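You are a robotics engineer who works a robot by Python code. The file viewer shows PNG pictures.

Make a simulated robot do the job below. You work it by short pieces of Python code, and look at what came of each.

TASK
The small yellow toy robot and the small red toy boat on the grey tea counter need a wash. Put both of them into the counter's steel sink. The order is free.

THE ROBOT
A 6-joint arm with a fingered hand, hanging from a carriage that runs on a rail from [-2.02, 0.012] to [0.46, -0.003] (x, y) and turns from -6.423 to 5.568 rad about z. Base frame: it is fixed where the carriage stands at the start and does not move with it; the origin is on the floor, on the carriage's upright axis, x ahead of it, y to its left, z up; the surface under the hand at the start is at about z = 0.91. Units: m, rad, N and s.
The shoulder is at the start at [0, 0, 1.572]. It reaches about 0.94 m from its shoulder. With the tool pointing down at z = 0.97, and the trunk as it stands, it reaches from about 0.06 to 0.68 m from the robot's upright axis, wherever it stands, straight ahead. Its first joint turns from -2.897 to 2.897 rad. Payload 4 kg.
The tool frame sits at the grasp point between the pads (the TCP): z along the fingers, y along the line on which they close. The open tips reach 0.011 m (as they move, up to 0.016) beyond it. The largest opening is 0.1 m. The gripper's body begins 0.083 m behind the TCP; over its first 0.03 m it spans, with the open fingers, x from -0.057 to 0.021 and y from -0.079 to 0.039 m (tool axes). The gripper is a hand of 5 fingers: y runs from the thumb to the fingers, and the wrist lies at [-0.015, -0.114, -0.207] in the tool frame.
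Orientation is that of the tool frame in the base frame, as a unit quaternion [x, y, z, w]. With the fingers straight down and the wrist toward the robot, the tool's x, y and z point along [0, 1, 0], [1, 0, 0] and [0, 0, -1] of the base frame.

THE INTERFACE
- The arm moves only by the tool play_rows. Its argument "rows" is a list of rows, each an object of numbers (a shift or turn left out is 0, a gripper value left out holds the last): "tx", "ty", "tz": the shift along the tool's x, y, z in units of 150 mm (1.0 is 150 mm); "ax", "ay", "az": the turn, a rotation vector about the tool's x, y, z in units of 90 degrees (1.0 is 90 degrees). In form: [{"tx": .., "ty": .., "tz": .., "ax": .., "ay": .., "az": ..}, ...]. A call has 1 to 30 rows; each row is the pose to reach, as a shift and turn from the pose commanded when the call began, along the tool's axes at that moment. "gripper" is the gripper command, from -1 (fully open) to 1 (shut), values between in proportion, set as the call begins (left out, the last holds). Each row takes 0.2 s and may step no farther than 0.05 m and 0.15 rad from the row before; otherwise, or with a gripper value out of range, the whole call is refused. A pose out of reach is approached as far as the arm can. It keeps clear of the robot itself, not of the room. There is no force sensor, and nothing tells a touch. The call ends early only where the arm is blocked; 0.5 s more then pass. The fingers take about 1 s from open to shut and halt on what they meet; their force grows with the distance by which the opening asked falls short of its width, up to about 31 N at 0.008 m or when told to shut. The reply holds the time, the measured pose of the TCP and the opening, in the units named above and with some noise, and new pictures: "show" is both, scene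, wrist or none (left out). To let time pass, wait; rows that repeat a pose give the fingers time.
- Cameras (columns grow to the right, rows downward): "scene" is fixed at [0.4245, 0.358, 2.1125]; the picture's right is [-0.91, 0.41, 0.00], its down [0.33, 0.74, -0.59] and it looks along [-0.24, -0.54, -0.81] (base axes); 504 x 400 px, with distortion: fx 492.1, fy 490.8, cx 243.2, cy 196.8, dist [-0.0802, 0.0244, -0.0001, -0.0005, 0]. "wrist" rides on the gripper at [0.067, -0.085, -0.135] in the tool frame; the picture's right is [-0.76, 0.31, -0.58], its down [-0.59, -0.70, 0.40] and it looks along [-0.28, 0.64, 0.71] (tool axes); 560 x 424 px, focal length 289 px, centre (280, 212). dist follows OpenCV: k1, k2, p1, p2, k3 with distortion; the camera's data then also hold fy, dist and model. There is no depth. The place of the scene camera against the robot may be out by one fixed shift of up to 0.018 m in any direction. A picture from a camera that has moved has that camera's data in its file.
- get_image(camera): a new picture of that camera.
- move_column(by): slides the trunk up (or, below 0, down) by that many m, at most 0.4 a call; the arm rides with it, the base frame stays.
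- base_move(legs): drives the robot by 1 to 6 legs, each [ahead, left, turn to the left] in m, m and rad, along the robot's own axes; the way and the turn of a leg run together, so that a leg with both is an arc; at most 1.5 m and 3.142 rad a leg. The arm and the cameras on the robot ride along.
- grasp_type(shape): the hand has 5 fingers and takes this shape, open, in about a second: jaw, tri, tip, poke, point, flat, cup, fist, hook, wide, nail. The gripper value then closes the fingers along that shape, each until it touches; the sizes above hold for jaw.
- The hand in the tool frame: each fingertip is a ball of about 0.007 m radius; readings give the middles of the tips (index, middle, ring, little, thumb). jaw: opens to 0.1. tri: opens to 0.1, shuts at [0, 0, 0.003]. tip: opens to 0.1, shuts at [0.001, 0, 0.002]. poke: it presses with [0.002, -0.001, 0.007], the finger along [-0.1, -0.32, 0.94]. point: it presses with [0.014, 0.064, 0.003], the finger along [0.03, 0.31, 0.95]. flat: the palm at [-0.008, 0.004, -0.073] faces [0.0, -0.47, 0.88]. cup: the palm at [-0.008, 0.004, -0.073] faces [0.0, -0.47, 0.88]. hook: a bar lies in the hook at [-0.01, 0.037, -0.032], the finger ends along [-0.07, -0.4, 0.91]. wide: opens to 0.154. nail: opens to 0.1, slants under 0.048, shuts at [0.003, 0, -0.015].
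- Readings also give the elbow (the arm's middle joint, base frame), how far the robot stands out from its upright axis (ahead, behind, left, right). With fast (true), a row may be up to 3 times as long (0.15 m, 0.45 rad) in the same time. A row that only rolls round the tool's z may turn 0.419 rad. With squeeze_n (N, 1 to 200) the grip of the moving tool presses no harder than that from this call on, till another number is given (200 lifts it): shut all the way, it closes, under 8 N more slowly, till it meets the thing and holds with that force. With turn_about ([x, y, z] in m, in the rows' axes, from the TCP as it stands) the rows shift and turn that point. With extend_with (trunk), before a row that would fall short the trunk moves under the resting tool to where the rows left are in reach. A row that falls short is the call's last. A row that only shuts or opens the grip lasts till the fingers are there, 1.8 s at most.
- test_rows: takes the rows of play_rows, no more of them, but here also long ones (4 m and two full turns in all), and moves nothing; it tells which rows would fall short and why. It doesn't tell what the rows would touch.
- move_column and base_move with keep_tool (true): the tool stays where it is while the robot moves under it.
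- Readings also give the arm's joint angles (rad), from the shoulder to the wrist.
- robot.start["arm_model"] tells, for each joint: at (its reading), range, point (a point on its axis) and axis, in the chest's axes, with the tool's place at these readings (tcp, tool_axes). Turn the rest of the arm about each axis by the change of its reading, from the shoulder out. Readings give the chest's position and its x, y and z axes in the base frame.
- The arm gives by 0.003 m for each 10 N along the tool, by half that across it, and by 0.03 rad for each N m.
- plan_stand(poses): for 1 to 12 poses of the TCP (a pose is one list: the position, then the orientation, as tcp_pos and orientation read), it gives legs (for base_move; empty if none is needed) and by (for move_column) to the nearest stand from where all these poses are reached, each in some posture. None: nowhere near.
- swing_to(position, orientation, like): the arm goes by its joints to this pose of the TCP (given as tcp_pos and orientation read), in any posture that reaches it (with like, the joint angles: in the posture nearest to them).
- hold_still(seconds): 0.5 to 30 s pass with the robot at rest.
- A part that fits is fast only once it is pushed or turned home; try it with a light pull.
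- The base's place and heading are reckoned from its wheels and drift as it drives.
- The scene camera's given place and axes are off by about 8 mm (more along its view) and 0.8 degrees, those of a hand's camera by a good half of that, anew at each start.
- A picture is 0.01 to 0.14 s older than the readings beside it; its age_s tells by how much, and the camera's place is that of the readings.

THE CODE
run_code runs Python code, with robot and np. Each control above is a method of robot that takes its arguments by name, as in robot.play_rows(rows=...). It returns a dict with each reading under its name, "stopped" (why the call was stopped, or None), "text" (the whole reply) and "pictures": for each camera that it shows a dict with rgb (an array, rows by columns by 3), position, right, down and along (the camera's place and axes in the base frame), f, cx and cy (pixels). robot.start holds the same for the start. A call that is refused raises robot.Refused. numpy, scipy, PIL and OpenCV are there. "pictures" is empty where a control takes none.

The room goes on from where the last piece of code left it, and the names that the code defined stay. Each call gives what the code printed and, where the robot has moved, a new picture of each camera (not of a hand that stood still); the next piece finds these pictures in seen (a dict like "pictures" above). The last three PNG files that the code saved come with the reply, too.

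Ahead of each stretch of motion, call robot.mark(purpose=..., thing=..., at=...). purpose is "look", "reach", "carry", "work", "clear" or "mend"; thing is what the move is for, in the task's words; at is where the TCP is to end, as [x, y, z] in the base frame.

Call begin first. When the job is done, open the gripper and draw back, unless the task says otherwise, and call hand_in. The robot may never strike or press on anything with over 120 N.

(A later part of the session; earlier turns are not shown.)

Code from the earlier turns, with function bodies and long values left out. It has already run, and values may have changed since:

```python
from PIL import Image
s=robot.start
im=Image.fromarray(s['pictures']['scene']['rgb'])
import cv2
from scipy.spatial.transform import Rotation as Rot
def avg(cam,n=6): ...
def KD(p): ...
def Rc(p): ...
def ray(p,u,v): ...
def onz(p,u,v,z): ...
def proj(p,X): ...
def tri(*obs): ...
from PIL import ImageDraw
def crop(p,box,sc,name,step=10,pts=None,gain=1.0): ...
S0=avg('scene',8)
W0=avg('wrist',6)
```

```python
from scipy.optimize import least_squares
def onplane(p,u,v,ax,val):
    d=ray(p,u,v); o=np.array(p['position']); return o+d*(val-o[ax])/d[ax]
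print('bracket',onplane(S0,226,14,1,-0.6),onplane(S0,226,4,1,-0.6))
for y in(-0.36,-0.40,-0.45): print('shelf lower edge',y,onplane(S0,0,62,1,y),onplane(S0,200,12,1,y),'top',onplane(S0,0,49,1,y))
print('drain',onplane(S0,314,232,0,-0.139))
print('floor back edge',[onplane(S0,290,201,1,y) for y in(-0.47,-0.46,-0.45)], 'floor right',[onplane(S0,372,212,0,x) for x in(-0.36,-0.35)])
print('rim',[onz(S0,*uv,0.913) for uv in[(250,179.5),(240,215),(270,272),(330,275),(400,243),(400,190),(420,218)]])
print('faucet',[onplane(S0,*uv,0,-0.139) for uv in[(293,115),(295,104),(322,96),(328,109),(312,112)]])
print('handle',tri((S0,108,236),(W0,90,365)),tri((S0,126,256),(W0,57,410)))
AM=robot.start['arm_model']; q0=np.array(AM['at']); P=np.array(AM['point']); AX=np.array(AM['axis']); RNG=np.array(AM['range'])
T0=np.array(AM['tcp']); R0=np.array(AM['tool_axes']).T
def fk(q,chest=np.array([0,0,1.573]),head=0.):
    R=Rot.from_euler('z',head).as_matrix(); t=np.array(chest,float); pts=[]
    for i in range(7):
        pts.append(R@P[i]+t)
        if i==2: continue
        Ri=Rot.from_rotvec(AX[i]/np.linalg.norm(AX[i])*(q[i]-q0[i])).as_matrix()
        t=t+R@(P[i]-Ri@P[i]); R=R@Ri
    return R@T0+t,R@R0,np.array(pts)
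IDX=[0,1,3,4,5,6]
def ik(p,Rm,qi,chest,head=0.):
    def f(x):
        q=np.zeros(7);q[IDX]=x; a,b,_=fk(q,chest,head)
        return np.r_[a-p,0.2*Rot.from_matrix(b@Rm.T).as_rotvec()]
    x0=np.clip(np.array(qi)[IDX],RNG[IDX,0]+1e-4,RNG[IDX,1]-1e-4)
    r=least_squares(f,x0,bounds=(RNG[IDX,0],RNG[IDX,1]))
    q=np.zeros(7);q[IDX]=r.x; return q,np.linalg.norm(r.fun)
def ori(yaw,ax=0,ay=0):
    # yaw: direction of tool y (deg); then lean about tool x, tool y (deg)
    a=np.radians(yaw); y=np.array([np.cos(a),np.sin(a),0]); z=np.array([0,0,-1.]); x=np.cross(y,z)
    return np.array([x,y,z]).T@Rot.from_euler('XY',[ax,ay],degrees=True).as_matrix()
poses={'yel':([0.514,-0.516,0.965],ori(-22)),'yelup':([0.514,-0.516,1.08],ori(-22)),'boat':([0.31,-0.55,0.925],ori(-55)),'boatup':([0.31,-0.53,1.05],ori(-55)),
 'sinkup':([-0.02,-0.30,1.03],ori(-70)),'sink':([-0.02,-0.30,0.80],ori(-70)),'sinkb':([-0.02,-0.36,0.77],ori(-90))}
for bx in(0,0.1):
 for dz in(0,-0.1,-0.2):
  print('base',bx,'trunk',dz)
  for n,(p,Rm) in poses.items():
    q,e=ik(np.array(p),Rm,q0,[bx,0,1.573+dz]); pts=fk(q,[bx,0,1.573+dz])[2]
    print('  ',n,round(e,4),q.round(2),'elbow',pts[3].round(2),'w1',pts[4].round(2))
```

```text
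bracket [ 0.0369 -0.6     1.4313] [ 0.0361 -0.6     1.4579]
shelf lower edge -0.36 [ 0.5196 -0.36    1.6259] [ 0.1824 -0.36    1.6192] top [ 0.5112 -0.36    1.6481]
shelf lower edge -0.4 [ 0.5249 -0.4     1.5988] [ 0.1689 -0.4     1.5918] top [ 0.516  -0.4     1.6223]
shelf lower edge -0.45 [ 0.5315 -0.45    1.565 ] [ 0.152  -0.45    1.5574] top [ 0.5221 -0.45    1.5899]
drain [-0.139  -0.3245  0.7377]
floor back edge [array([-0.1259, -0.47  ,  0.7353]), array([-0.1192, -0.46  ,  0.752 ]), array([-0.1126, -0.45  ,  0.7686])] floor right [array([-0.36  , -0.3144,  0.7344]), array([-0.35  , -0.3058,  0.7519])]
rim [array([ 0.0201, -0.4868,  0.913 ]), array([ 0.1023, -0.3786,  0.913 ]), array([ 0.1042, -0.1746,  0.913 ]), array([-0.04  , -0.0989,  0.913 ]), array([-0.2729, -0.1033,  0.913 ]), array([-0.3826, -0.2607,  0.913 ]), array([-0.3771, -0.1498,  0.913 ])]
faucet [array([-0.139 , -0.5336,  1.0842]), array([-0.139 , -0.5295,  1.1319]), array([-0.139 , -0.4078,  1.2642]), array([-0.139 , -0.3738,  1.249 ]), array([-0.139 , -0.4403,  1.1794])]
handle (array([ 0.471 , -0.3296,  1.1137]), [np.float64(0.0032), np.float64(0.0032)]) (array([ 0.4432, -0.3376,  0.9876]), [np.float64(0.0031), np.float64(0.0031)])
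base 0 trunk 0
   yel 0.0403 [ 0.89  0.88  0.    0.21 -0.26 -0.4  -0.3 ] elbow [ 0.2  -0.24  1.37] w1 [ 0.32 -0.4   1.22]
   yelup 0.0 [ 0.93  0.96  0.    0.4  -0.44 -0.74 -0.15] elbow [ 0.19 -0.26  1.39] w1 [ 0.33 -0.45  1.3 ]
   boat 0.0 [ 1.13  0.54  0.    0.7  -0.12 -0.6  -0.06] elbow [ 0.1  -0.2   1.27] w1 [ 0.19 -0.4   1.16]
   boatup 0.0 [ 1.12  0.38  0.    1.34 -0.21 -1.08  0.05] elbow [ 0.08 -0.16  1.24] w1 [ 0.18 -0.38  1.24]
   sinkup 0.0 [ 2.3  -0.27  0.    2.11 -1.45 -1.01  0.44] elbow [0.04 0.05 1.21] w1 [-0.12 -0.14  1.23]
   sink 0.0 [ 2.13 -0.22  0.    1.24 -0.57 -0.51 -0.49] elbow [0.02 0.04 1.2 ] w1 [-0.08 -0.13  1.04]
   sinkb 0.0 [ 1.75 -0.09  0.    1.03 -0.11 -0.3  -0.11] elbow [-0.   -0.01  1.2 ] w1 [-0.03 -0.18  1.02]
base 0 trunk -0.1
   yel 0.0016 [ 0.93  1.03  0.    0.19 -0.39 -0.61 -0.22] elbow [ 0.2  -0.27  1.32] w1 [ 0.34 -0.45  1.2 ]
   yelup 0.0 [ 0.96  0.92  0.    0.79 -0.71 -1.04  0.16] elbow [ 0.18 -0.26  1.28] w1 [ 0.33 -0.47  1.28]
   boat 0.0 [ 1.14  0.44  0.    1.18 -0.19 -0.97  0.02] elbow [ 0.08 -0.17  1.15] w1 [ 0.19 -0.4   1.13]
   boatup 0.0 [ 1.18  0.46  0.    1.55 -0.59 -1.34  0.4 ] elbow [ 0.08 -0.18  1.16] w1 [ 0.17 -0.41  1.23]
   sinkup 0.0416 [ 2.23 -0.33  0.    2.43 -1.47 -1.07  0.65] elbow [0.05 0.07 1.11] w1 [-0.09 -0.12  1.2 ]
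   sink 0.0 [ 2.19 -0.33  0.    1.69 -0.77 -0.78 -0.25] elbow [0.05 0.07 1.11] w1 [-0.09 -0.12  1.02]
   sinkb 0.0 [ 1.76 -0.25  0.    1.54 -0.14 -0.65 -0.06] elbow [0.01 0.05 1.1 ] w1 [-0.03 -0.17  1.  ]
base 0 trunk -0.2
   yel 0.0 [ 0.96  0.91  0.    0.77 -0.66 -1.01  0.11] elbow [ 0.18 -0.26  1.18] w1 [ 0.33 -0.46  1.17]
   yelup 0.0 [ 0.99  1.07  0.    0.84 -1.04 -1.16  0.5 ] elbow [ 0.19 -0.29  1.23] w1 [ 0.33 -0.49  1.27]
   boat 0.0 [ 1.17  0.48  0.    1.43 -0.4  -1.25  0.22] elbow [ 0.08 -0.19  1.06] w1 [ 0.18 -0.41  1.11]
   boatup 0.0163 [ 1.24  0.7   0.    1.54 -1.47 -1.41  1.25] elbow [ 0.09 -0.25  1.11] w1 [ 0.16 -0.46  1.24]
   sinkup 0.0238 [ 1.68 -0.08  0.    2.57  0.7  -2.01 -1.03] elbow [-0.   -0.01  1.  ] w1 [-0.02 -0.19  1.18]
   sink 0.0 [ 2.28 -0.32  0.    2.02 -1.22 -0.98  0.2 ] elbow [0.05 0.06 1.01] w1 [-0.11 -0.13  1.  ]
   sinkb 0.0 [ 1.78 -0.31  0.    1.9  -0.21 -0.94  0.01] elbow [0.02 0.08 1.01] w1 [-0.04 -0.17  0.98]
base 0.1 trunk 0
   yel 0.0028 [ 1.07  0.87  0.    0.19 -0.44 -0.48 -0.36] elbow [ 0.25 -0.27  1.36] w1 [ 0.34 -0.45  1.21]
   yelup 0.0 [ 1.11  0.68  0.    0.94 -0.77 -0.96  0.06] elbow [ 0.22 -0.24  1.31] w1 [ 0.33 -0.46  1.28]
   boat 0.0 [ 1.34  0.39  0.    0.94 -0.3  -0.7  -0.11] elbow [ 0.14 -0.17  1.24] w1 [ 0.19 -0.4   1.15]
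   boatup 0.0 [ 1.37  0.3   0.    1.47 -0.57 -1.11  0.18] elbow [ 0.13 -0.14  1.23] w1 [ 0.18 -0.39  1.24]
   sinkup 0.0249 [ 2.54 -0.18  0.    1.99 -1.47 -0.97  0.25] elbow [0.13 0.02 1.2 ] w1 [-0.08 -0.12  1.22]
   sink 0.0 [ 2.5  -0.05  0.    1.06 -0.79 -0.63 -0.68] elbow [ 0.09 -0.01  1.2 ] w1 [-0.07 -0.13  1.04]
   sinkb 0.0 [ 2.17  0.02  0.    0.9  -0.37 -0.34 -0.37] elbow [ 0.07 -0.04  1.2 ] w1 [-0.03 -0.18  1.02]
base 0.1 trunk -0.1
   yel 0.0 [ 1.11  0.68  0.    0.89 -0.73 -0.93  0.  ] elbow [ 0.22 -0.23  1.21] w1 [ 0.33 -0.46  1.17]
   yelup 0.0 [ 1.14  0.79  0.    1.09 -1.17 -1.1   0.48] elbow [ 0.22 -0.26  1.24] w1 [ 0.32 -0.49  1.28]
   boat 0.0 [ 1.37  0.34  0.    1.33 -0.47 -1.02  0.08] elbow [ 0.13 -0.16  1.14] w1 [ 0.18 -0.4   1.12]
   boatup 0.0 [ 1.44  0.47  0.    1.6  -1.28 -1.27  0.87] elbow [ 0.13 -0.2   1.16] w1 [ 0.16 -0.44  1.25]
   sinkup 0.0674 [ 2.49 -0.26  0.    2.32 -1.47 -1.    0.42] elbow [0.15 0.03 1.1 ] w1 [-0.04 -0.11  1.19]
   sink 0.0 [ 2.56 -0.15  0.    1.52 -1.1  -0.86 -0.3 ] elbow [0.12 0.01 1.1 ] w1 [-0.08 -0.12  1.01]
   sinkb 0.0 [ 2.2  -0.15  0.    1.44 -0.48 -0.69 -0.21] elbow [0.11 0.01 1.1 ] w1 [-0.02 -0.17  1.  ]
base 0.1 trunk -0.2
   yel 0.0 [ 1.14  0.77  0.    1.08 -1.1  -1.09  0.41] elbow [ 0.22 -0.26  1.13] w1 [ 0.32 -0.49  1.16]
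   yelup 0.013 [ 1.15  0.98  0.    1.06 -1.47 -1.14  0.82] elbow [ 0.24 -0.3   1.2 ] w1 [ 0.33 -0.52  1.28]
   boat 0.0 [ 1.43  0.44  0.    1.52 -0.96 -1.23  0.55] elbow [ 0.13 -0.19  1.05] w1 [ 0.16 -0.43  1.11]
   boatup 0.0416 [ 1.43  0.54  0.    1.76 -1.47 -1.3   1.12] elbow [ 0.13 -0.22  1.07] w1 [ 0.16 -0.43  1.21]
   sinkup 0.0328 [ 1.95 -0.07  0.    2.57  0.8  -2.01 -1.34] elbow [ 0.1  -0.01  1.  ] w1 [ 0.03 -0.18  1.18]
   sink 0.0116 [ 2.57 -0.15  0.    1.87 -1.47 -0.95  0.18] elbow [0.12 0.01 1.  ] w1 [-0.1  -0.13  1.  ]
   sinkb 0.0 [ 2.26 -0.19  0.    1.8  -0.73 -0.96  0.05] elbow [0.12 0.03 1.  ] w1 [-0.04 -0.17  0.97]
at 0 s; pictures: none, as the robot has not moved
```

```python
path=[('yelhigh',[0.514,-0.516,1.075],ori(-22)),('yel',[0.514,-0.516,0.968],ori(-22)),('yelup',[0.50,-0.51,1.05],ori(-24)),('mid',[0.30,-0.46,1.06],ori(-52)),('mid2',[0.12,-0.39,1.04],ori(-74)),
('sinkup',[0.0,-0.30,1.0],ori(-90)),('sink',[0.0,-0.28,0.797],ori(-90)),('sinkup',[0.0,-0.30,0.98],ori(-90)),('boatup',[0.31,-0.53,1.02],ori(-55,0,0)),('boat',[0.31,-0.548,0.928],ori(-55,0,0)),('sinkup',[0.02,-0.38,0.98],ori(-88)),('sinkb',[0.02,-0.38,0.757],ori(-88))]
for dz in(-0.12,-0.15,-0.18):
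    print('trunk',dz); q=q0
    for n,p,Rm in path:
        q,e=ik(np.array(p),Rm,q,[0,0,1.573+dz]); pts=fk(q,[0,0,1.573+dz])[2]
        print('  ',n,round(e,4),q.round(2),'elbow',pts[3].round(2),'w1',pts[4].round(2))
for z in(1.2,1.225,1.24):
    q,e=ik(np.array([0.514,-0.516,z]),ori(-22),q0,[0,0,1.573]); print(z,e,q.round(2),fk(q)[2][3:6])
```

```text
trunk -0.12
   yelhigh 0.0 [ 0.97  0.94  0.    0.81 -0.76 -1.07  0.21] elbow [ 0.18 -0.26  1.26] w1 [ 0.33 -0.47  1.27]
   yel 0.0 [ 0.94  0.94  0.    0.47 -0.46 -0.78 -0.12] elbow [ 0.19 -0.26  1.26] w1 [ 0.33 -0.45  1.19]
   yelup 0.0 [ 0.97  0.85  0.    0.9  -0.72 -1.07  0.2 ] elbow [ 0.17 -0.25  1.24] w1 [ 0.31 -0.46  1.25]
   mid 0.0086 [ 1.22  0.45  0.    1.75 -1.47 -1.39  1.21] elbow [ 0.07 -0.18  1.14] w1 [ 0.14 -0.39  1.25]
   mid2 0.0 [ 1.29 -0.08  0.    2.29  0.09 -1.57 -0.09] elbow [ 0.   -0.01  1.08] w1 [ 0.06 -0.22  1.2 ]
   sinkup 0.0 [ 1.32 -0.38  0.    2.46  0.89 -1.38 -0.68] elbow [-0.03  0.1   1.09] w1 [ 0.03 -0.13  1.18]
   sink 0.0 [ 1.71 -0.5   0.    1.86 -0.11 -0.71 -0.04] elbow [0.02 0.14 1.11] w1 [-0.01 -0.09  1.02]
   sinkup 0.0 [ 2.07 -0.33  0.    2.4  -1.29 -1.27  0.87] elbow [0.04 0.08 1.09] w1 [-0.07 -0.13  1.18]
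   boatup 0.0 [ 1.17  0.45  0.    1.54 -0.51 -1.31  0.33] elbow [ 0.08 -0.18  1.13] w1 [ 0.17 -0.4   1.2 ]
   boat 0.0 [ 1.14  0.43  0.    1.26 -0.21 -1.05  0.04] elbow [ 0.08 -0.17  1.13] w1 [ 0.19 -0.4   1.13]
   sinkup 0.0 [ 1.72 -0.2   0.    2.23 -0.54 -1.36  0.39] elbow [0.01 0.04 1.08] w1 [-0.03 -0.2   1.16]
   sinkb 0.0 [ 1.58 -0.21  0.    1.53 -0.03 -0.67 -0.01] elbow [0.   0.04 1.08] w1 [-0.   -0.19  0.98]
trunk -0.15
   yelhigh 0.0 [ 0.97  0.97  0.    0.84 -0.85 -1.11  0.31] elbow [ 0.18 -0.27  1.25] w1 [ 0.33 -0.48  1.27]
   yel 0.0 [ 0.94  0.91  0.    0.63 -0.54 -0.89 -0.03] elbow [ 0.19 -0.26  1.22] w1 [ 0.33 -0.46  1.18]
   yelup 0.0 [ 0.98  0.89  0.    0.94 -0.83 -1.12  0.31] elbow [ 0.17 -0.26  1.22] w1 [ 0.31 -0.47  1.24]
   mid 0.0239 [ 1.22  0.46  0.    1.81 -1.47 -1.4   1.23] elbow [ 0.07 -0.19  1.11] w1 [ 0.14 -0.39  1.24]
   mid2 0.0 [ 1.3  -0.02  0.    2.34  0.06 -1.68 -0.06] elbow [ 0.01 -0.03  1.05] w1 [ 0.06 -0.23  1.19]
   sinkup 0.0 [ 1.53 -0.4   0.    2.53  0.3  -1.48 -0.26] elbow [-0.    0.11  1.07] w1 [ 0.01 -0.12  1.17]
   sink 0.0 [ 1.72 -0.52  0.    1.97 -0.13 -0.8  -0.03] elbow [0.02 0.15 1.08] w1 [-0.01 -0.09  1.01]
   sinkup 0.0 [ 1.43 -0.41  0.    2.48  0.55 -1.41 -0.43] elbow [-0.02  0.11  1.07] w1 [ 0.02 -0.12  1.15]
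   boatup 0.0 [ 1.2   0.51  0.    1.55 -0.8  -1.37  0.6 ] elbow [ 0.08 -0.2   1.12] w1 [ 0.16 -0.42  1.2 ]
   boat 0.0 [ 1.15  0.44  0.    1.34 -0.26 -1.13  0.09] elbow [ 0.08 -0.17  1.1 ] w1 [ 0.18 -0.4   1.12]
   sinkup 0.0 [ 1.49 -0.19  0.    2.3   0.27 -1.46 -0.23] elbow [-0.    0.03  1.05] w1 [ 0.02 -0.2   1.15]
   sinkb 0.0 [ 1.58 -0.24  0.    1.65 -0.03 -0.76 -0.01] elbow [0.   0.05 1.05] w1 [-0.   -0.19  0.98]
trunk -0.18
   yelhigh 0.0 [ 0.98  1.02  0.    0.85 -0.95 -1.14  0.41] elbow [ 0.19 -0.28  1.23] w1 [ 0.33 -0.49  1.27]
   yel 0.0 [ 0.95  0.91  0.    0.73 -0.62 -0.98  0.06] elbow [ 0.18 -0.26  1.19] w1 [ 0.33 -0.46  1.17]
   yelup 0.0 [ 0.99  0.93  0.    0.95 -0.94 -1.16  0.43] elbow [ 0.18 -0.27  1.2 ] w1 [ 0.31 -0.48  1.24]
   mid 0.0388 [ 1.21  0.46  0.    1.87 -1.47 -1.41  1.25] elbow [ 0.07 -0.19  1.08] w1 [ 0.14 -0.38  1.22]
   mid2 0.0 [ 1.31  0.04  0.    2.39  0.04 -1.78 -0.05] elbow [ 0.01 -0.05  1.02] w1 [ 0.06 -0.23  1.19]
   sinkup 0.0098 [ 1.58 -0.33  0.    2.57  0.19 -1.61 -0.2 ] elbow [0.   0.08 1.03] w1 [-0.   -0.14  1.15]
   sink 0.0 [ 1.73 -0.54  0.    2.07 -0.15 -0.88 -0.01] elbow [0.03 0.16 1.06] w1 [-0.01 -0.09  1.01]
   sinkup 0.0 [ 1.55 -0.39  0.    2.55  0.24 -1.52 -0.23] elbow [-0.    0.1   1.03] w1 [ 0.   -0.12  1.14]
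   boatup 0.0096 [ 0.96  0.54  0.    1.61  0.74 -1.52 -0.75] elbow [ 0.13 -0.18  1.09] w1 [ 0.26 -0.37  1.2 ]
   boat 0.0 [ 1.16  0.46  0.    1.41 -0.34 -1.21  0.16] elbow [ 0.08 -0.18  1.08] w1 [ 0.18 -0.41  1.11]
   sinkup 0.0 [ 1.54 -0.15  0.    2.36  0.11 -1.57 -0.11] elbow [-0.    0.02  1.02] w1 [ 0.01 -0.2   1.14]
   sinkb 0.0 [ 1.58 -0.26  0.    1.76 -0.04 -0.85 -0.  ] elbow [0.   0.06 1.02] w1 [-0.   -0.19  0.97]
1.2 1.4147523611725664e-09 [ 0.97  0.94  0.    0.82 -0.77 -1.08  0.22] [[ 0.1832 -0.2652  1.3852]
 [ 0.3264 -0.4728  1.3962]
 [ 0.4025 -0.4871  1.407 ]]
1.225 6.492789559386292e-10 [ 0.97  0.97  0.    0.84 -0.85 -1.11  0.31] [[ 0.1845 -0.2712  1.3953]
 [ 0.3258 -0.4791  1.4195]
 [ 0.4025 -0.4871  1.432 ]]
1.24 4.819756589807751e-10 [ 0.98  1.    0.    0.85 -0.9  -1.13  0.36] [[ 0.1856 -0.2751  1.4026]
 [ 0.3256 -0.4829  1.4339]
 [ 0.4025 -0.4871  1.447 ]]
at 0 s; pictures: none, as the robot has not moved
```

```python
from scipy.spatial.transform import Slerp
from scipy.interpolate import CubicSpline, PchipInterpolator
CMD={'p':np.array(robot.start['tcp_pos']),'R':ori(0)}
def mkrows(poses,g=None):
    rows=[]
    for p,Rm in poses:
        t=CMD['R'].T@(np.array(p)-CMD['p'])/0.15; a=Rot.from_matrix(CMD['R'].T@Rm).as_rotvec()/(np.pi/2)
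        rows.append(dict(tx=float(t[0]),ty=float(t[1]),tz=float(t[2]),ax=float(a[0]),ay=float(a[1]),az=float(a[2])))
    return rows
def plan(way,step=0.035,astep=0.11,ease=2):
    ps=np.array([CMD['p']]+[np.array(w[0],float) for w in way]); Rs=[CMD['R']]+[w[1] for w in way]
    rv=np.array([Rot.from_matrix(r@Rs[0].T).as_rotvec() for r in Rs])
    d=np.maximum(np.linalg.norm(np.diff(ps,axis=0),axis=1)/step,np.linalg.norm(np.diff(rv,axis=0),axis=1)/astep); s=np.r_[0,np.cumsum(d)]
    f=PchipInterpolator(s,np.c_[ps,rv]); ss=np.linspace(0,s[-1],600); X=f(ss)
    L=np.r_[0,np.cumsum(np.maximum(np.linalg.norm(np.diff(X[:,:3],axis=0),axis=1)/step,np.linalg.norm(np.diff(X[:,3:],axis=0),axis=1)/astep))]
    n=int(np.ceil(L[-1]))+ease
    w=np.array([min(1,(i+.8)/(ease+.5),(n-1-i+.6)/(ease+.5)) for i in range(n)]); u=np.cumsum(w)/w.sum()*L[-1]
    Y=f(np.interp(u,L,ss))
    return [(y[:3],Rot.from_rotvec(y[3:]).as_matrix()@Rs[0]) for y in Y]
def show(r):
    global LAST; LAST=r
    for k in('stopped','t','tcp_pos','orientation','grip_width','shape','fingertips','joint angles','elbow','chest position','robot x, y, heading'): print(k,r.get(k))
def go(poses,**kw):
    r=robot.play_rows(rows=mkrows(poses),**kw); CMD['p'],CMD['R']=np.array(poses[-1][0]),poses[-1][1]
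    show(r); print('err',np.array(r['tcp_pos'])-CMD['p'],np.degrees(Rot.from_matrix(Rot.from_quat(r['orientation']).as_matrix()@CMD['R'].T).as_rotvec()))
    return r
ps=plan([([0.514,-0.513,1.205],ori(-22))])
t=robot.test_rows(rows=mkrows(ps)); print(len(ps),t['text'])
robot.mark(purpose='reach',thing='small yellow toy robot',at=[0.514,-0.516,0.968])
r=robot.grasp_type(shape='tri'); show(r)
r=go(ps,gripper=-0.45)
if not r['stopped']:
    r=robot.move_column(by=-0.13); CMD['p']=CMD['p']+[0,0,-0.13]; show(r)
```

```text
7 every row is in reach
fingertips at the last pose, as now bent (base frame): [[0.568, -0.527, 1.205], [0.563, -0.544, 1.201], [0.557, -0.559, 1.205], [0.547, -0.572, 1.226], [0.46, -0.49, 1.202]]
stopped None
t 0.9
tcp_pos [0.5449, -0.3782, 1.2376]
orientation [0.707, 0.707, 0.0, 0.0]
grip_width 0.0997
shape tri
fingertips [[0.0087, 0.0547, 0.0003], [-0.0085, 0.0569, 0.0036], [-0.0239, -0.015, -0.0348], [-0.0354, -0.0143, -0.0405], [-0.0003, -0.0579, 0.0036]]
joint angles [0.871, 0.939, 0.0, 1.012, -1.433, -1.087, 0.656]
elbow [0.2064, -0.2463, 1.384]
chest position [-0.0006, 0.0002, 1.573]
robot x, y, heading [-0.0042, 0.0022, -0.002]
stopped None
t 2.8
tcp_pos [0.5145, -0.5128, 1.2056]
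orientation [0.829, 0.56, 0.0, -0.002]
grip_width 0.0715
shape tri
fingertips [[0.0082, 0.043, 0.0039], [-0.0077, 0.043, 0.0032], [-0.0244, -0.0174, -0.0407], [-0.0334, -0.0157, -0.0485], [-0.0003, -0.0439, 0.0031]]
joint angles [0.967, 0.946, 0.0, 0.84, -0.806, -1.093, 0.262]
elbow [0.1839, -0.2652, 1.3857]
chest position [-0.0006, 0.0002, 1.573]
robot x, y, heading [-0.0042, 0.0022, -0.002]
err [0.0005 0.0002 0.0006] [0.1899 0.1281 0.079 ]
stopped None
t 4.8
tcp_pos [0.5138, -0.5131, 1.075]
orientation [0.829, 0.56, 0.0, -0.002]
grip_width 0.0715
shape tri
fingertips [[0.0082, 0.043, 0.0039], [-0.0077, 0.043, 0.0032], [-0.0244, -0.0174, -0.0407], [-0.0334, -0.0157, -0.0485], [-0.0003, -0.0439, 0.0031]]
joint angles [0.965, 0.941, 0.0, 0.841, -0.799, -1.091, 0.253]
elbow [0.1824, -0.2663, 1.2564]
chest position [0.0005, 0.0001, 1.4434]
robot x, y, heading [-0.0042, 0.0022, -0.002]
at 5 s; pictures: scene, wrist
```

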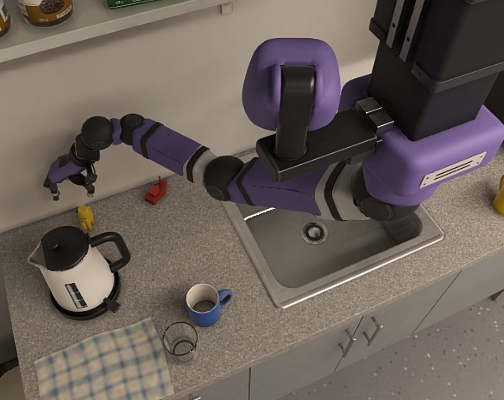

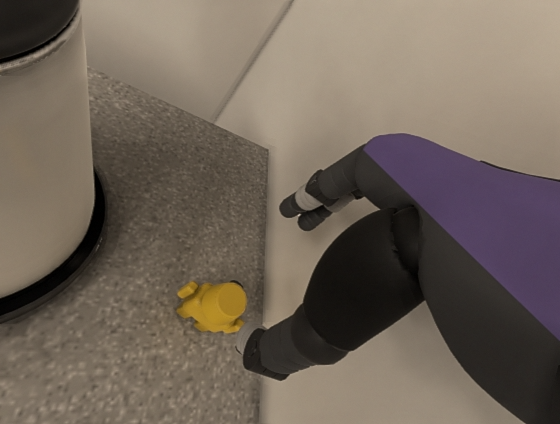

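```python
S1=avg('scene',6); W1=avg('wrist',6)
print({k:v for k,v in W1.items() if k!='rgb'})
crop(W1,(168,268,258,342),13,'a.png',5,gain=1.4)
crop(S1,(35,135,125,240),10,'b.png',5,gain=1.4)
print('fingertips px',proj(W1,np.array(LAST['tcp_pos'])+np.array(LAST['fingertips'])@Rot.from_quat(LAST['orientation']).as_matrix().T))
print('fingertips scene px',proj(S1,np.array(LAST['tcp_pos'])+np.array(LAST['fingertips'])@Rot.from_quat(LAST['orientation']).as_matrix().T))
print('wall',[onz(W1,*uv,0.91) for uv in[(268,150),(264,280),(259,420)]])
```

```text
{'position': array([ 0.4601, -0.4182,  1.2111]), 'right': array([ 0.0027, -0.8175,  0.5758]), 'down': array([-0.8716, -0.2843, -0.3994]), 'along': array([ 0.4903, -0.5008, -0.7133]), 'f': 288.8, 'cx': 280.0, 'cy': 212.0, 'age_s': 0.081}
fingertips px [[285.8781 213.6082]
 [303.4337 226.5188]
 [355.5629 306.0182]
 [381.7895 309.4489]
 [248.8547 344.9614]]
fingertips scene px [[ 59.9294 199.3317]
 [ 60.9081 194.3282]
 [ 79.9753 178.3372]
 [ 79.0565 173.7867]
 [ 92.9964 195.3907]]
wall [array([ 0.7731, -0.6058,  0.91  ]), array([ 0.5623, -0.6056,  0.91  ]), array([ 0.4204, -0.6048,  0.91  ])]
at 5 s; pictures: a.png, b.png
```

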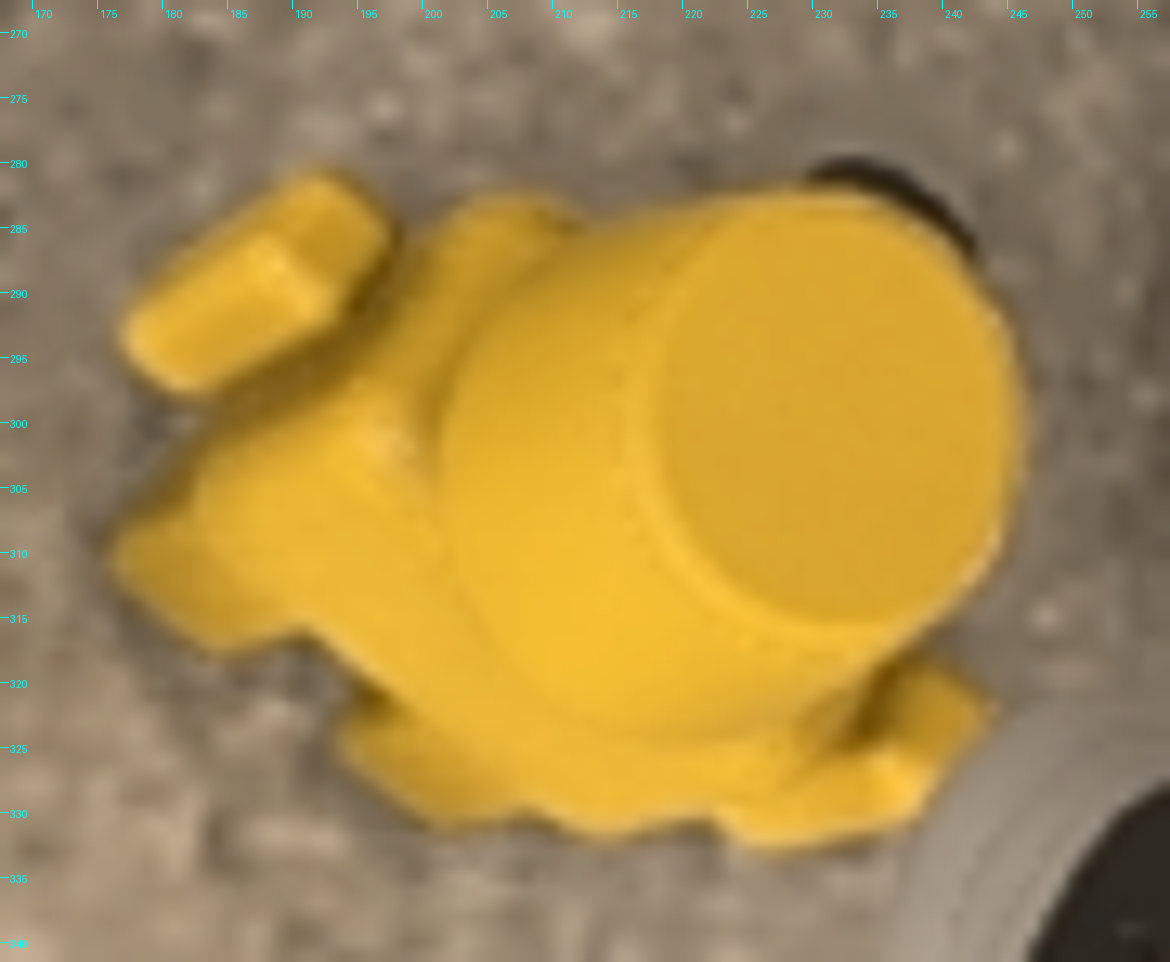

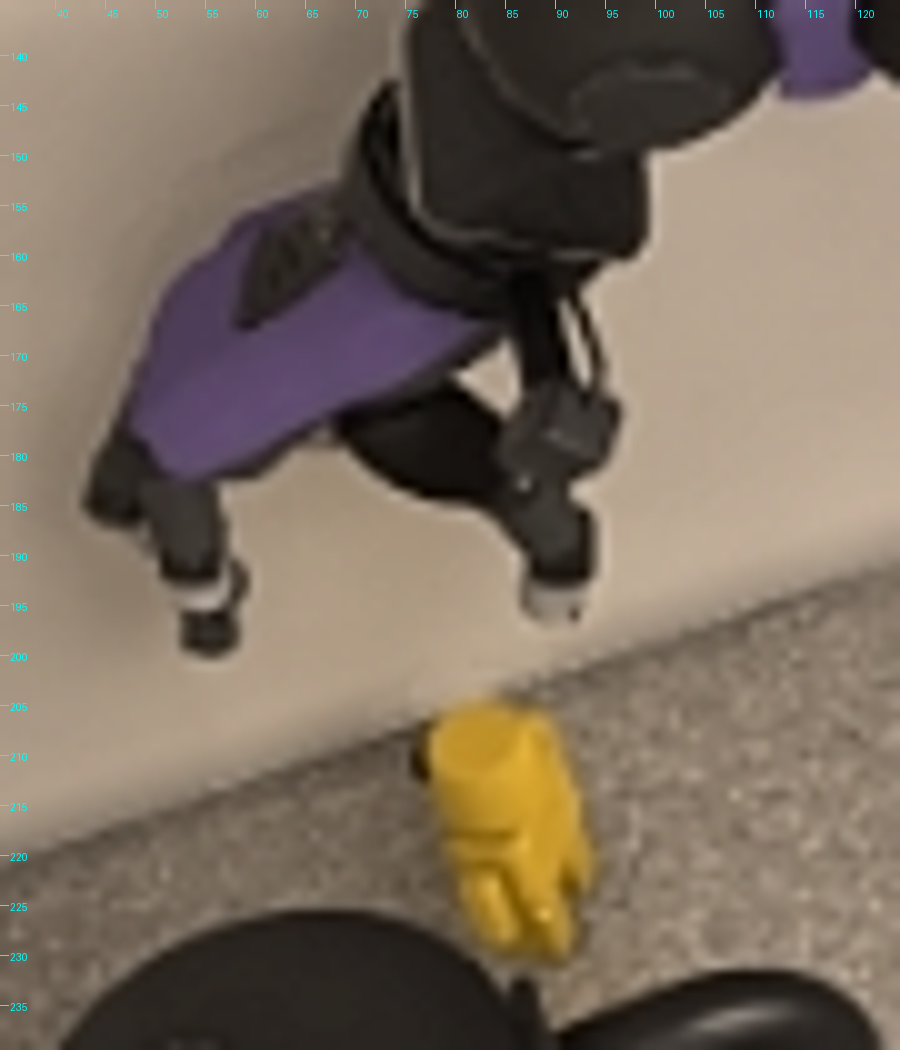

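```python
RD0=robot.start; RD1=LAST
def tips(rd): return np.array(rd['tcp_pos'])+np.array(rd['fingertips'])@Rot.from_quat(rd['orientation']).as_matrix().T
crop(W0,(275,165,365,245),12,'a.png',5,pts=proj(W0,tips(RD0)),gain=1.6)
crop(W1,(255,135,345,245),10,'b.png',5,pts=proj(W1,tips(RD1)),gain=1.6)
crop(S0,(5,170,95,225),13,'c.png',5,pts=proj(S0,tips(RD0)),gain=1.4)
print(proj(W0,tips(RD0)),proj(S0,tips(RD0)))
```

```text
[[296.8556 201.8369]
 [311.1377 215.8912]
 [330.1494 226.926 ]
 [365.3629 232.9885]
 [235.9692 376.7282]] [[ 31.6875 211.8586]
 [ 29.9702 207.5046]
 [ 28.1178 201.11  ]
 [ 25.5968 189.8384]
 [ 82.0239 193.8259]]
at 5 s; pictures: a.png, b.png, c.png
```

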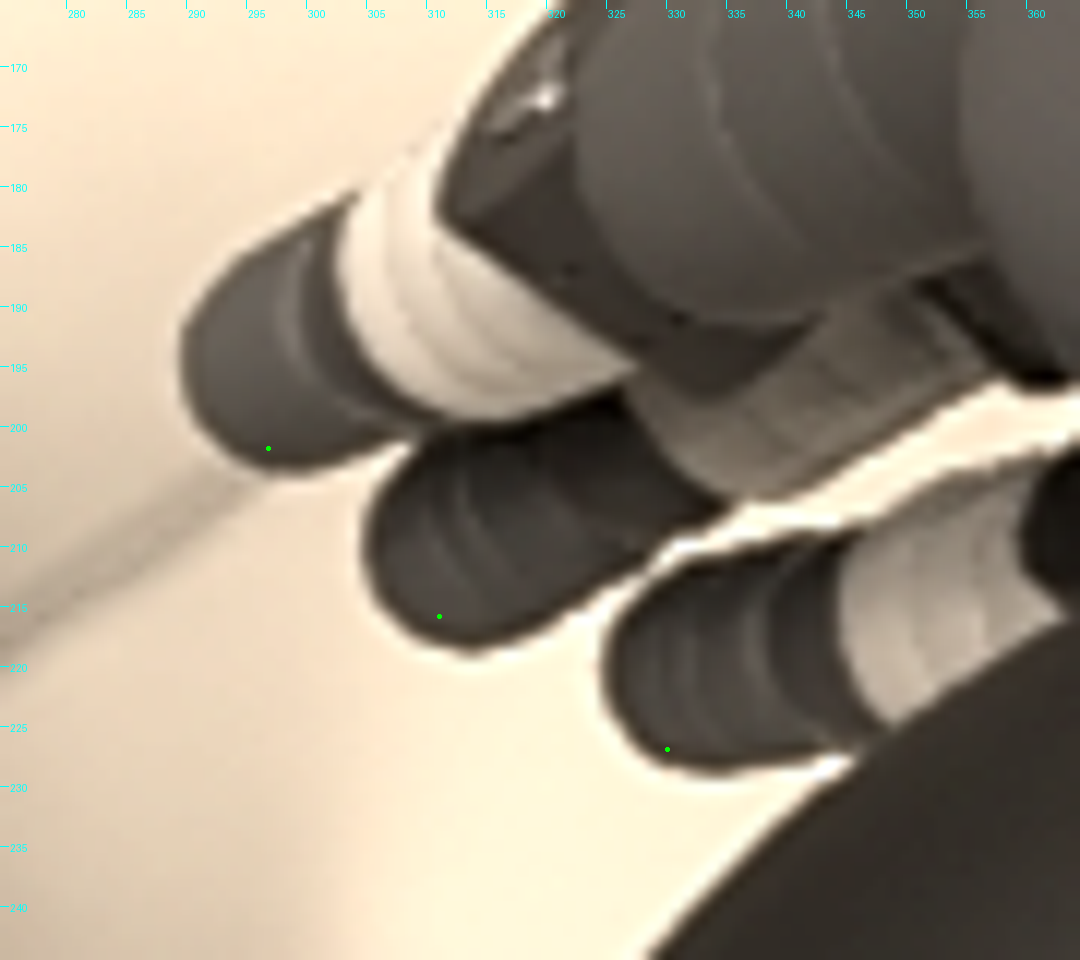

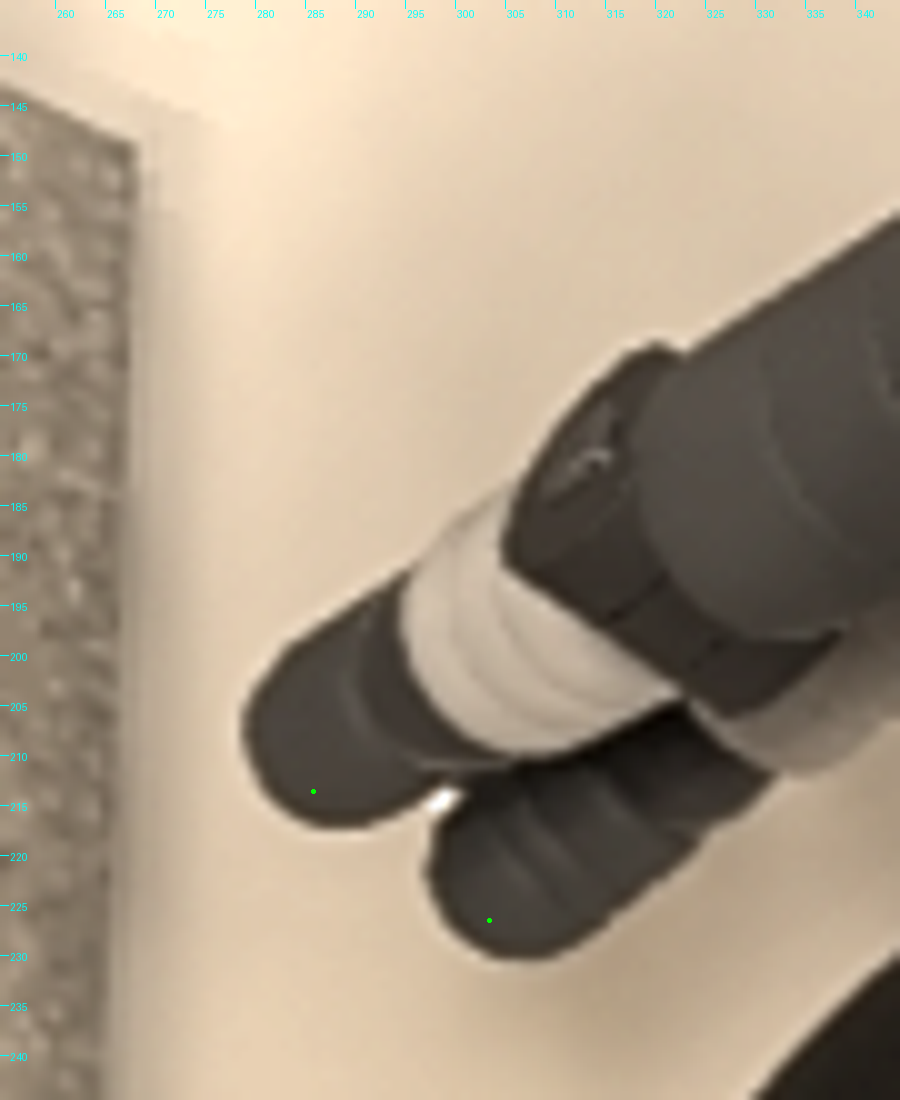

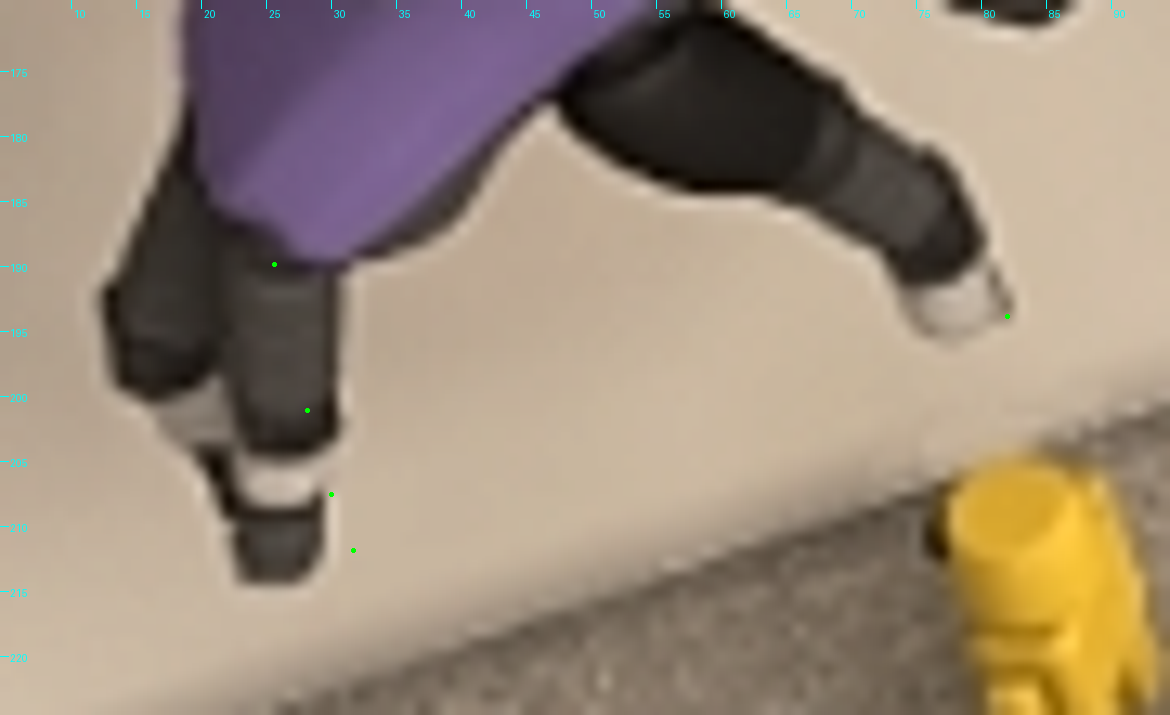

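```python
def corr(p,x):
    q=dict(p); R=Rc(p); u,_,vt=np.linalg.svd(R); R=u@vt
    q['position']=np.array(p['position'])+R@x[:3]; R2=R@Rot.from_rotvec(x[3:6]).as_matrix()
    q['right'],q['down'],q['along']=R2.T; return q
PICS={'S0':S0,'S1':S1,'W0':W0,'W1':W1}
KNOWN=[('W0',tips(RD0)[0],(299,194.3),1.5),('W0',tips(RD0)[1],(313.8,210),1.5),('W0',tips(RD0)[2],(333.7,220.2),1.5),('W1',tips(RD1)[0],(288.5,207.5),1.5),('W1',tips(RD1)[1],(306.5,221),1.5),
 ('S0',tips(RD0)[0],(26,211.3),.8),('S1',tips(RD1)[0],(55.5,197.3),.8),('S0',tips(RD0)[4],(78,192.5),1.2),('S1',tips(RD1)[4],(89.7,193.7),1.2)]
FREE={'head':([('S0',82.3,208.7),('W0',248.7,400),('W1',231.5,299.5)],None),
 'nearleg':([('S0',90.5,230.5),('W0',210.3,389),('W1',176.3,310.5)],None),
 'farleg':([('W0',218.5,405),('W1',193.8,324.5)],None),
 'shoulder':([('S0',86.3,218.7),('W0',227,392),('W1',196.5,301)],None),
 'fararm':([('S0',89,206.5),('W0',246,420.5),('W1',236.5,328)],None),
 'neararm':([('W0',221,381.5),('W1',188.5,288)],None),
 'cloth':([('S0',35,361),('W0',115,162)],0.912),
 'corner':([('W0',305,277),('W1',268,149)],0.91),
 'switch':([('S0',112,305),('W0',22,290)],None)}
def BA():
    names=list(FREE); X0=np.array([tri(*[(PICS[c],u,v) for c,u,v in FREE[n][0]])[0] for n in names])
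    def f(x):
        C={k:corr(p,x[:6] if k[0]=='S' else x[6:12]) for k,p in PICS.items()}
        r=[x[:3]/0.010,x[3:6]/0.009,x[6:9]/0.003,x[9:12]/0.006]
        for c,X,uv,s in KNOWN: r.append((proj(C[c],X)[0]-uv)/s)
        for i,n in enumerate(names):
            X=x[12+3*i:15+3*i]
            for c,u,v in FREE[n][0]: r.append((proj(C[c],X)[0]-[u,v])/(0.8 if c[0]=='S' else 1.5))
            if FREE[n][1] is not None: r.append([(X[2]-FREE[n][1])/0.005])
        return np.concatenate(r)
    s=least_squares(f,np.r_[np.zeros(12),X0.ravel()],loss='soft_l1',x_scale=0.01)
    print('cost',s.cost,'scene',s.x[:6],'wrist',s.x[6:12])
    for i,n in enumerate(names): print(n,s.x[12+3*i:15+3*i],X0[i])
    return s.x[:6],s.x[6:12]
XS,XW=BA()
w=corr(W1,XW)
for z in(0.975,0.98): print(z,[onz(w,*uv,z)[:2] for uv in[(188.5,288),(236.5,328),(196.5,301),(207,283),(192,281),(243.5,322)]])
print('feet',[onz(w,*uv,0.91)[:2] for uv in[(176.3,310.5),(184,317.5),(193.8,324.5),(201,331)]])
print('head rim',[onz(w,*uv,1.0)[:2] for uv in[(217,299),(246.5,301),(231,282.5),(232,316.5)]])
```

```text
cost 7.963233846770751 scene [ 0.0031 -0.0014  0.017  -0.0047  0.0008  0.0022] wrist [-0.0004  0.003  -0.0005 -0.0065 -0.0083  0.0075]
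head [ 0.5083 -0.5208  0.9931] [ 0.5138 -0.5211  1.0008]
nearleg [ 0.5107 -0.5021  0.9087] [ 0.5167 -0.5037  0.9156]
farleg [ 0.4964 -0.5152  0.9272] [ 0.5032 -0.5211  0.9217]
shoulder [ 0.5082 -0.4992  0.9725] [ 0.5134 -0.4994  0.9806]
fararm [ 0.4904 -0.5386  0.9703] [ 0.4959 -0.5372  0.9811]
neararm [ 0.5205 -0.4952  0.9574] [ 0.5285 -0.5017  0.9454]
cloth [ 0.7329 -0.1896  0.91  ] [ 0.7416 -0.1907  0.909 ]
corner [ 0.7641 -0.6015  0.9108] [ 0.7744 -0.6056  0.9111]
switch [ 0.5124 -0.2343  0.9496] [ 0.5187 -0.2367  0.9514]
0.975 [array([ 0.5167, -0.4903]), array([ 0.4897, -0.5358]), array([ 0.5074, -0.4984]), array([ 0.5231, -0.5053]), array([ 0.5228, -0.4923]), array([ 0.495, -0.542])]
0.98 [array([ 0.5155, -0.4888]), array([ 0.489 , -0.5333]), array([ 0.5064, -0.4967]), array([ 0.5217, -0.5034]), array([ 0.5214, -0.4907]), array([ 0.4942, -0.5394])]
feet [array([ 0.51  , -0.5016]), array([ 0.5042, -0.5102]), array([ 0.4986, -0.521 ]), array([ 0.4931, -0.5292])]
head rim [array([ 0.5054, -0.5054]), array([ 0.5069, -0.5305]), array([ 0.5195, -0.5157]), array([ 0.4941, -0.5188])]
at 5 s; pictures: none, as the robot has not moved
```

```python
ps=plan([([0.5085,-0.518,1.025],ori(-28)),([0.5078,-0.5185,0.962],ori(-29))],step=0.028)
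t=robot.test_rows(rows=mkrows(ps)); print(len(ps),t['text'])
robot.mark(purpose='reach',thing='small yellow toy robot',at=[0.5078,-0.5185,0.962])
r=go(ps)
```

```text
7 every row is in reach
fingertips at the last pose, as now bent (base frame): [[0.55, -0.532, 0.958], [0.542, -0.546, 0.959], [0.482, -0.531, 1.003], [0.478, -0.539, 1.011], [0.47, -0.497, 0.959]]
stopped None
t 6.6
tcp_pos [0.5071, -0.5194, 0.963]
orientation [0.861, 0.509, 0.002, 0.001]
grip_width 0.0715
shape tri
fingertips [[0.0082, 0.043, 0.0039], [-0.0077, 0.043, 0.0032], [-0.0244, -0.0174, -0.0407], [-0.0334, -0.0157, -0.0485], [-0.0003, -0.0439, 0.0031]]
joint angles [0.922, 0.843, 0.0, 0.672, -0.394, -0.871, -0.031]
elbow [0.1809, -0.2425, 1.2254]
chest position [0.0006, -0.0, 1.4434]
robot x, y, heading [-0.0042, 0.0022, -0.002]
err [-0.0007 -0.0009  0.001 ] [ 0.0176 -0.2556  0.1809]
at 7 s; pictures: scene, wrist
```

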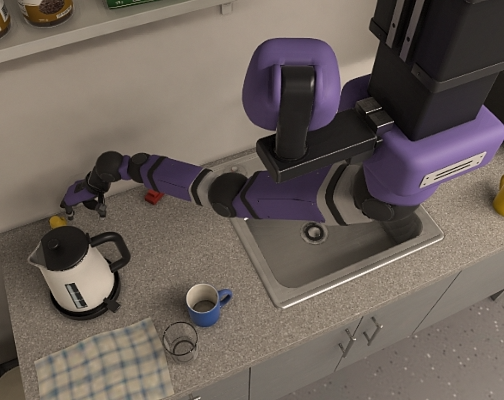

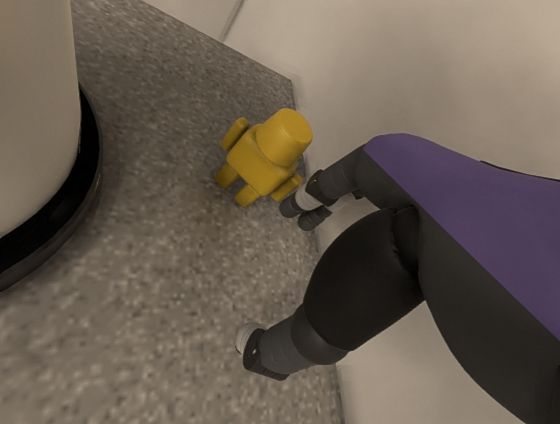

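```python
RD2=LAST
first=seen['wrist']
S2=avg('scene',6); W2=avg('wrist',6)
def ymask(p):
    h=cv2.cvtColor(p['rgb'],cv2.COLOR_RGB2HSV); return (h[...,0]>15)&(h[...,0]<32)&(h[...,1]>150)&(h[...,2]>70)
for p in(first,W2): 
    m=ymask(p); print(m.sum(),np.argwhere(m).mean(0))
crop(W2,(200,95,330,235),8,'a.png',10,gain=1.5)
crop(S2,(30,165,125,245),12,'b.png',5,gain=1.4)
```

```text
5834 [155.7833 264.9964]
5773 [155.6156 265.2993]
at 7 s; pictures: a.png, b.png
```

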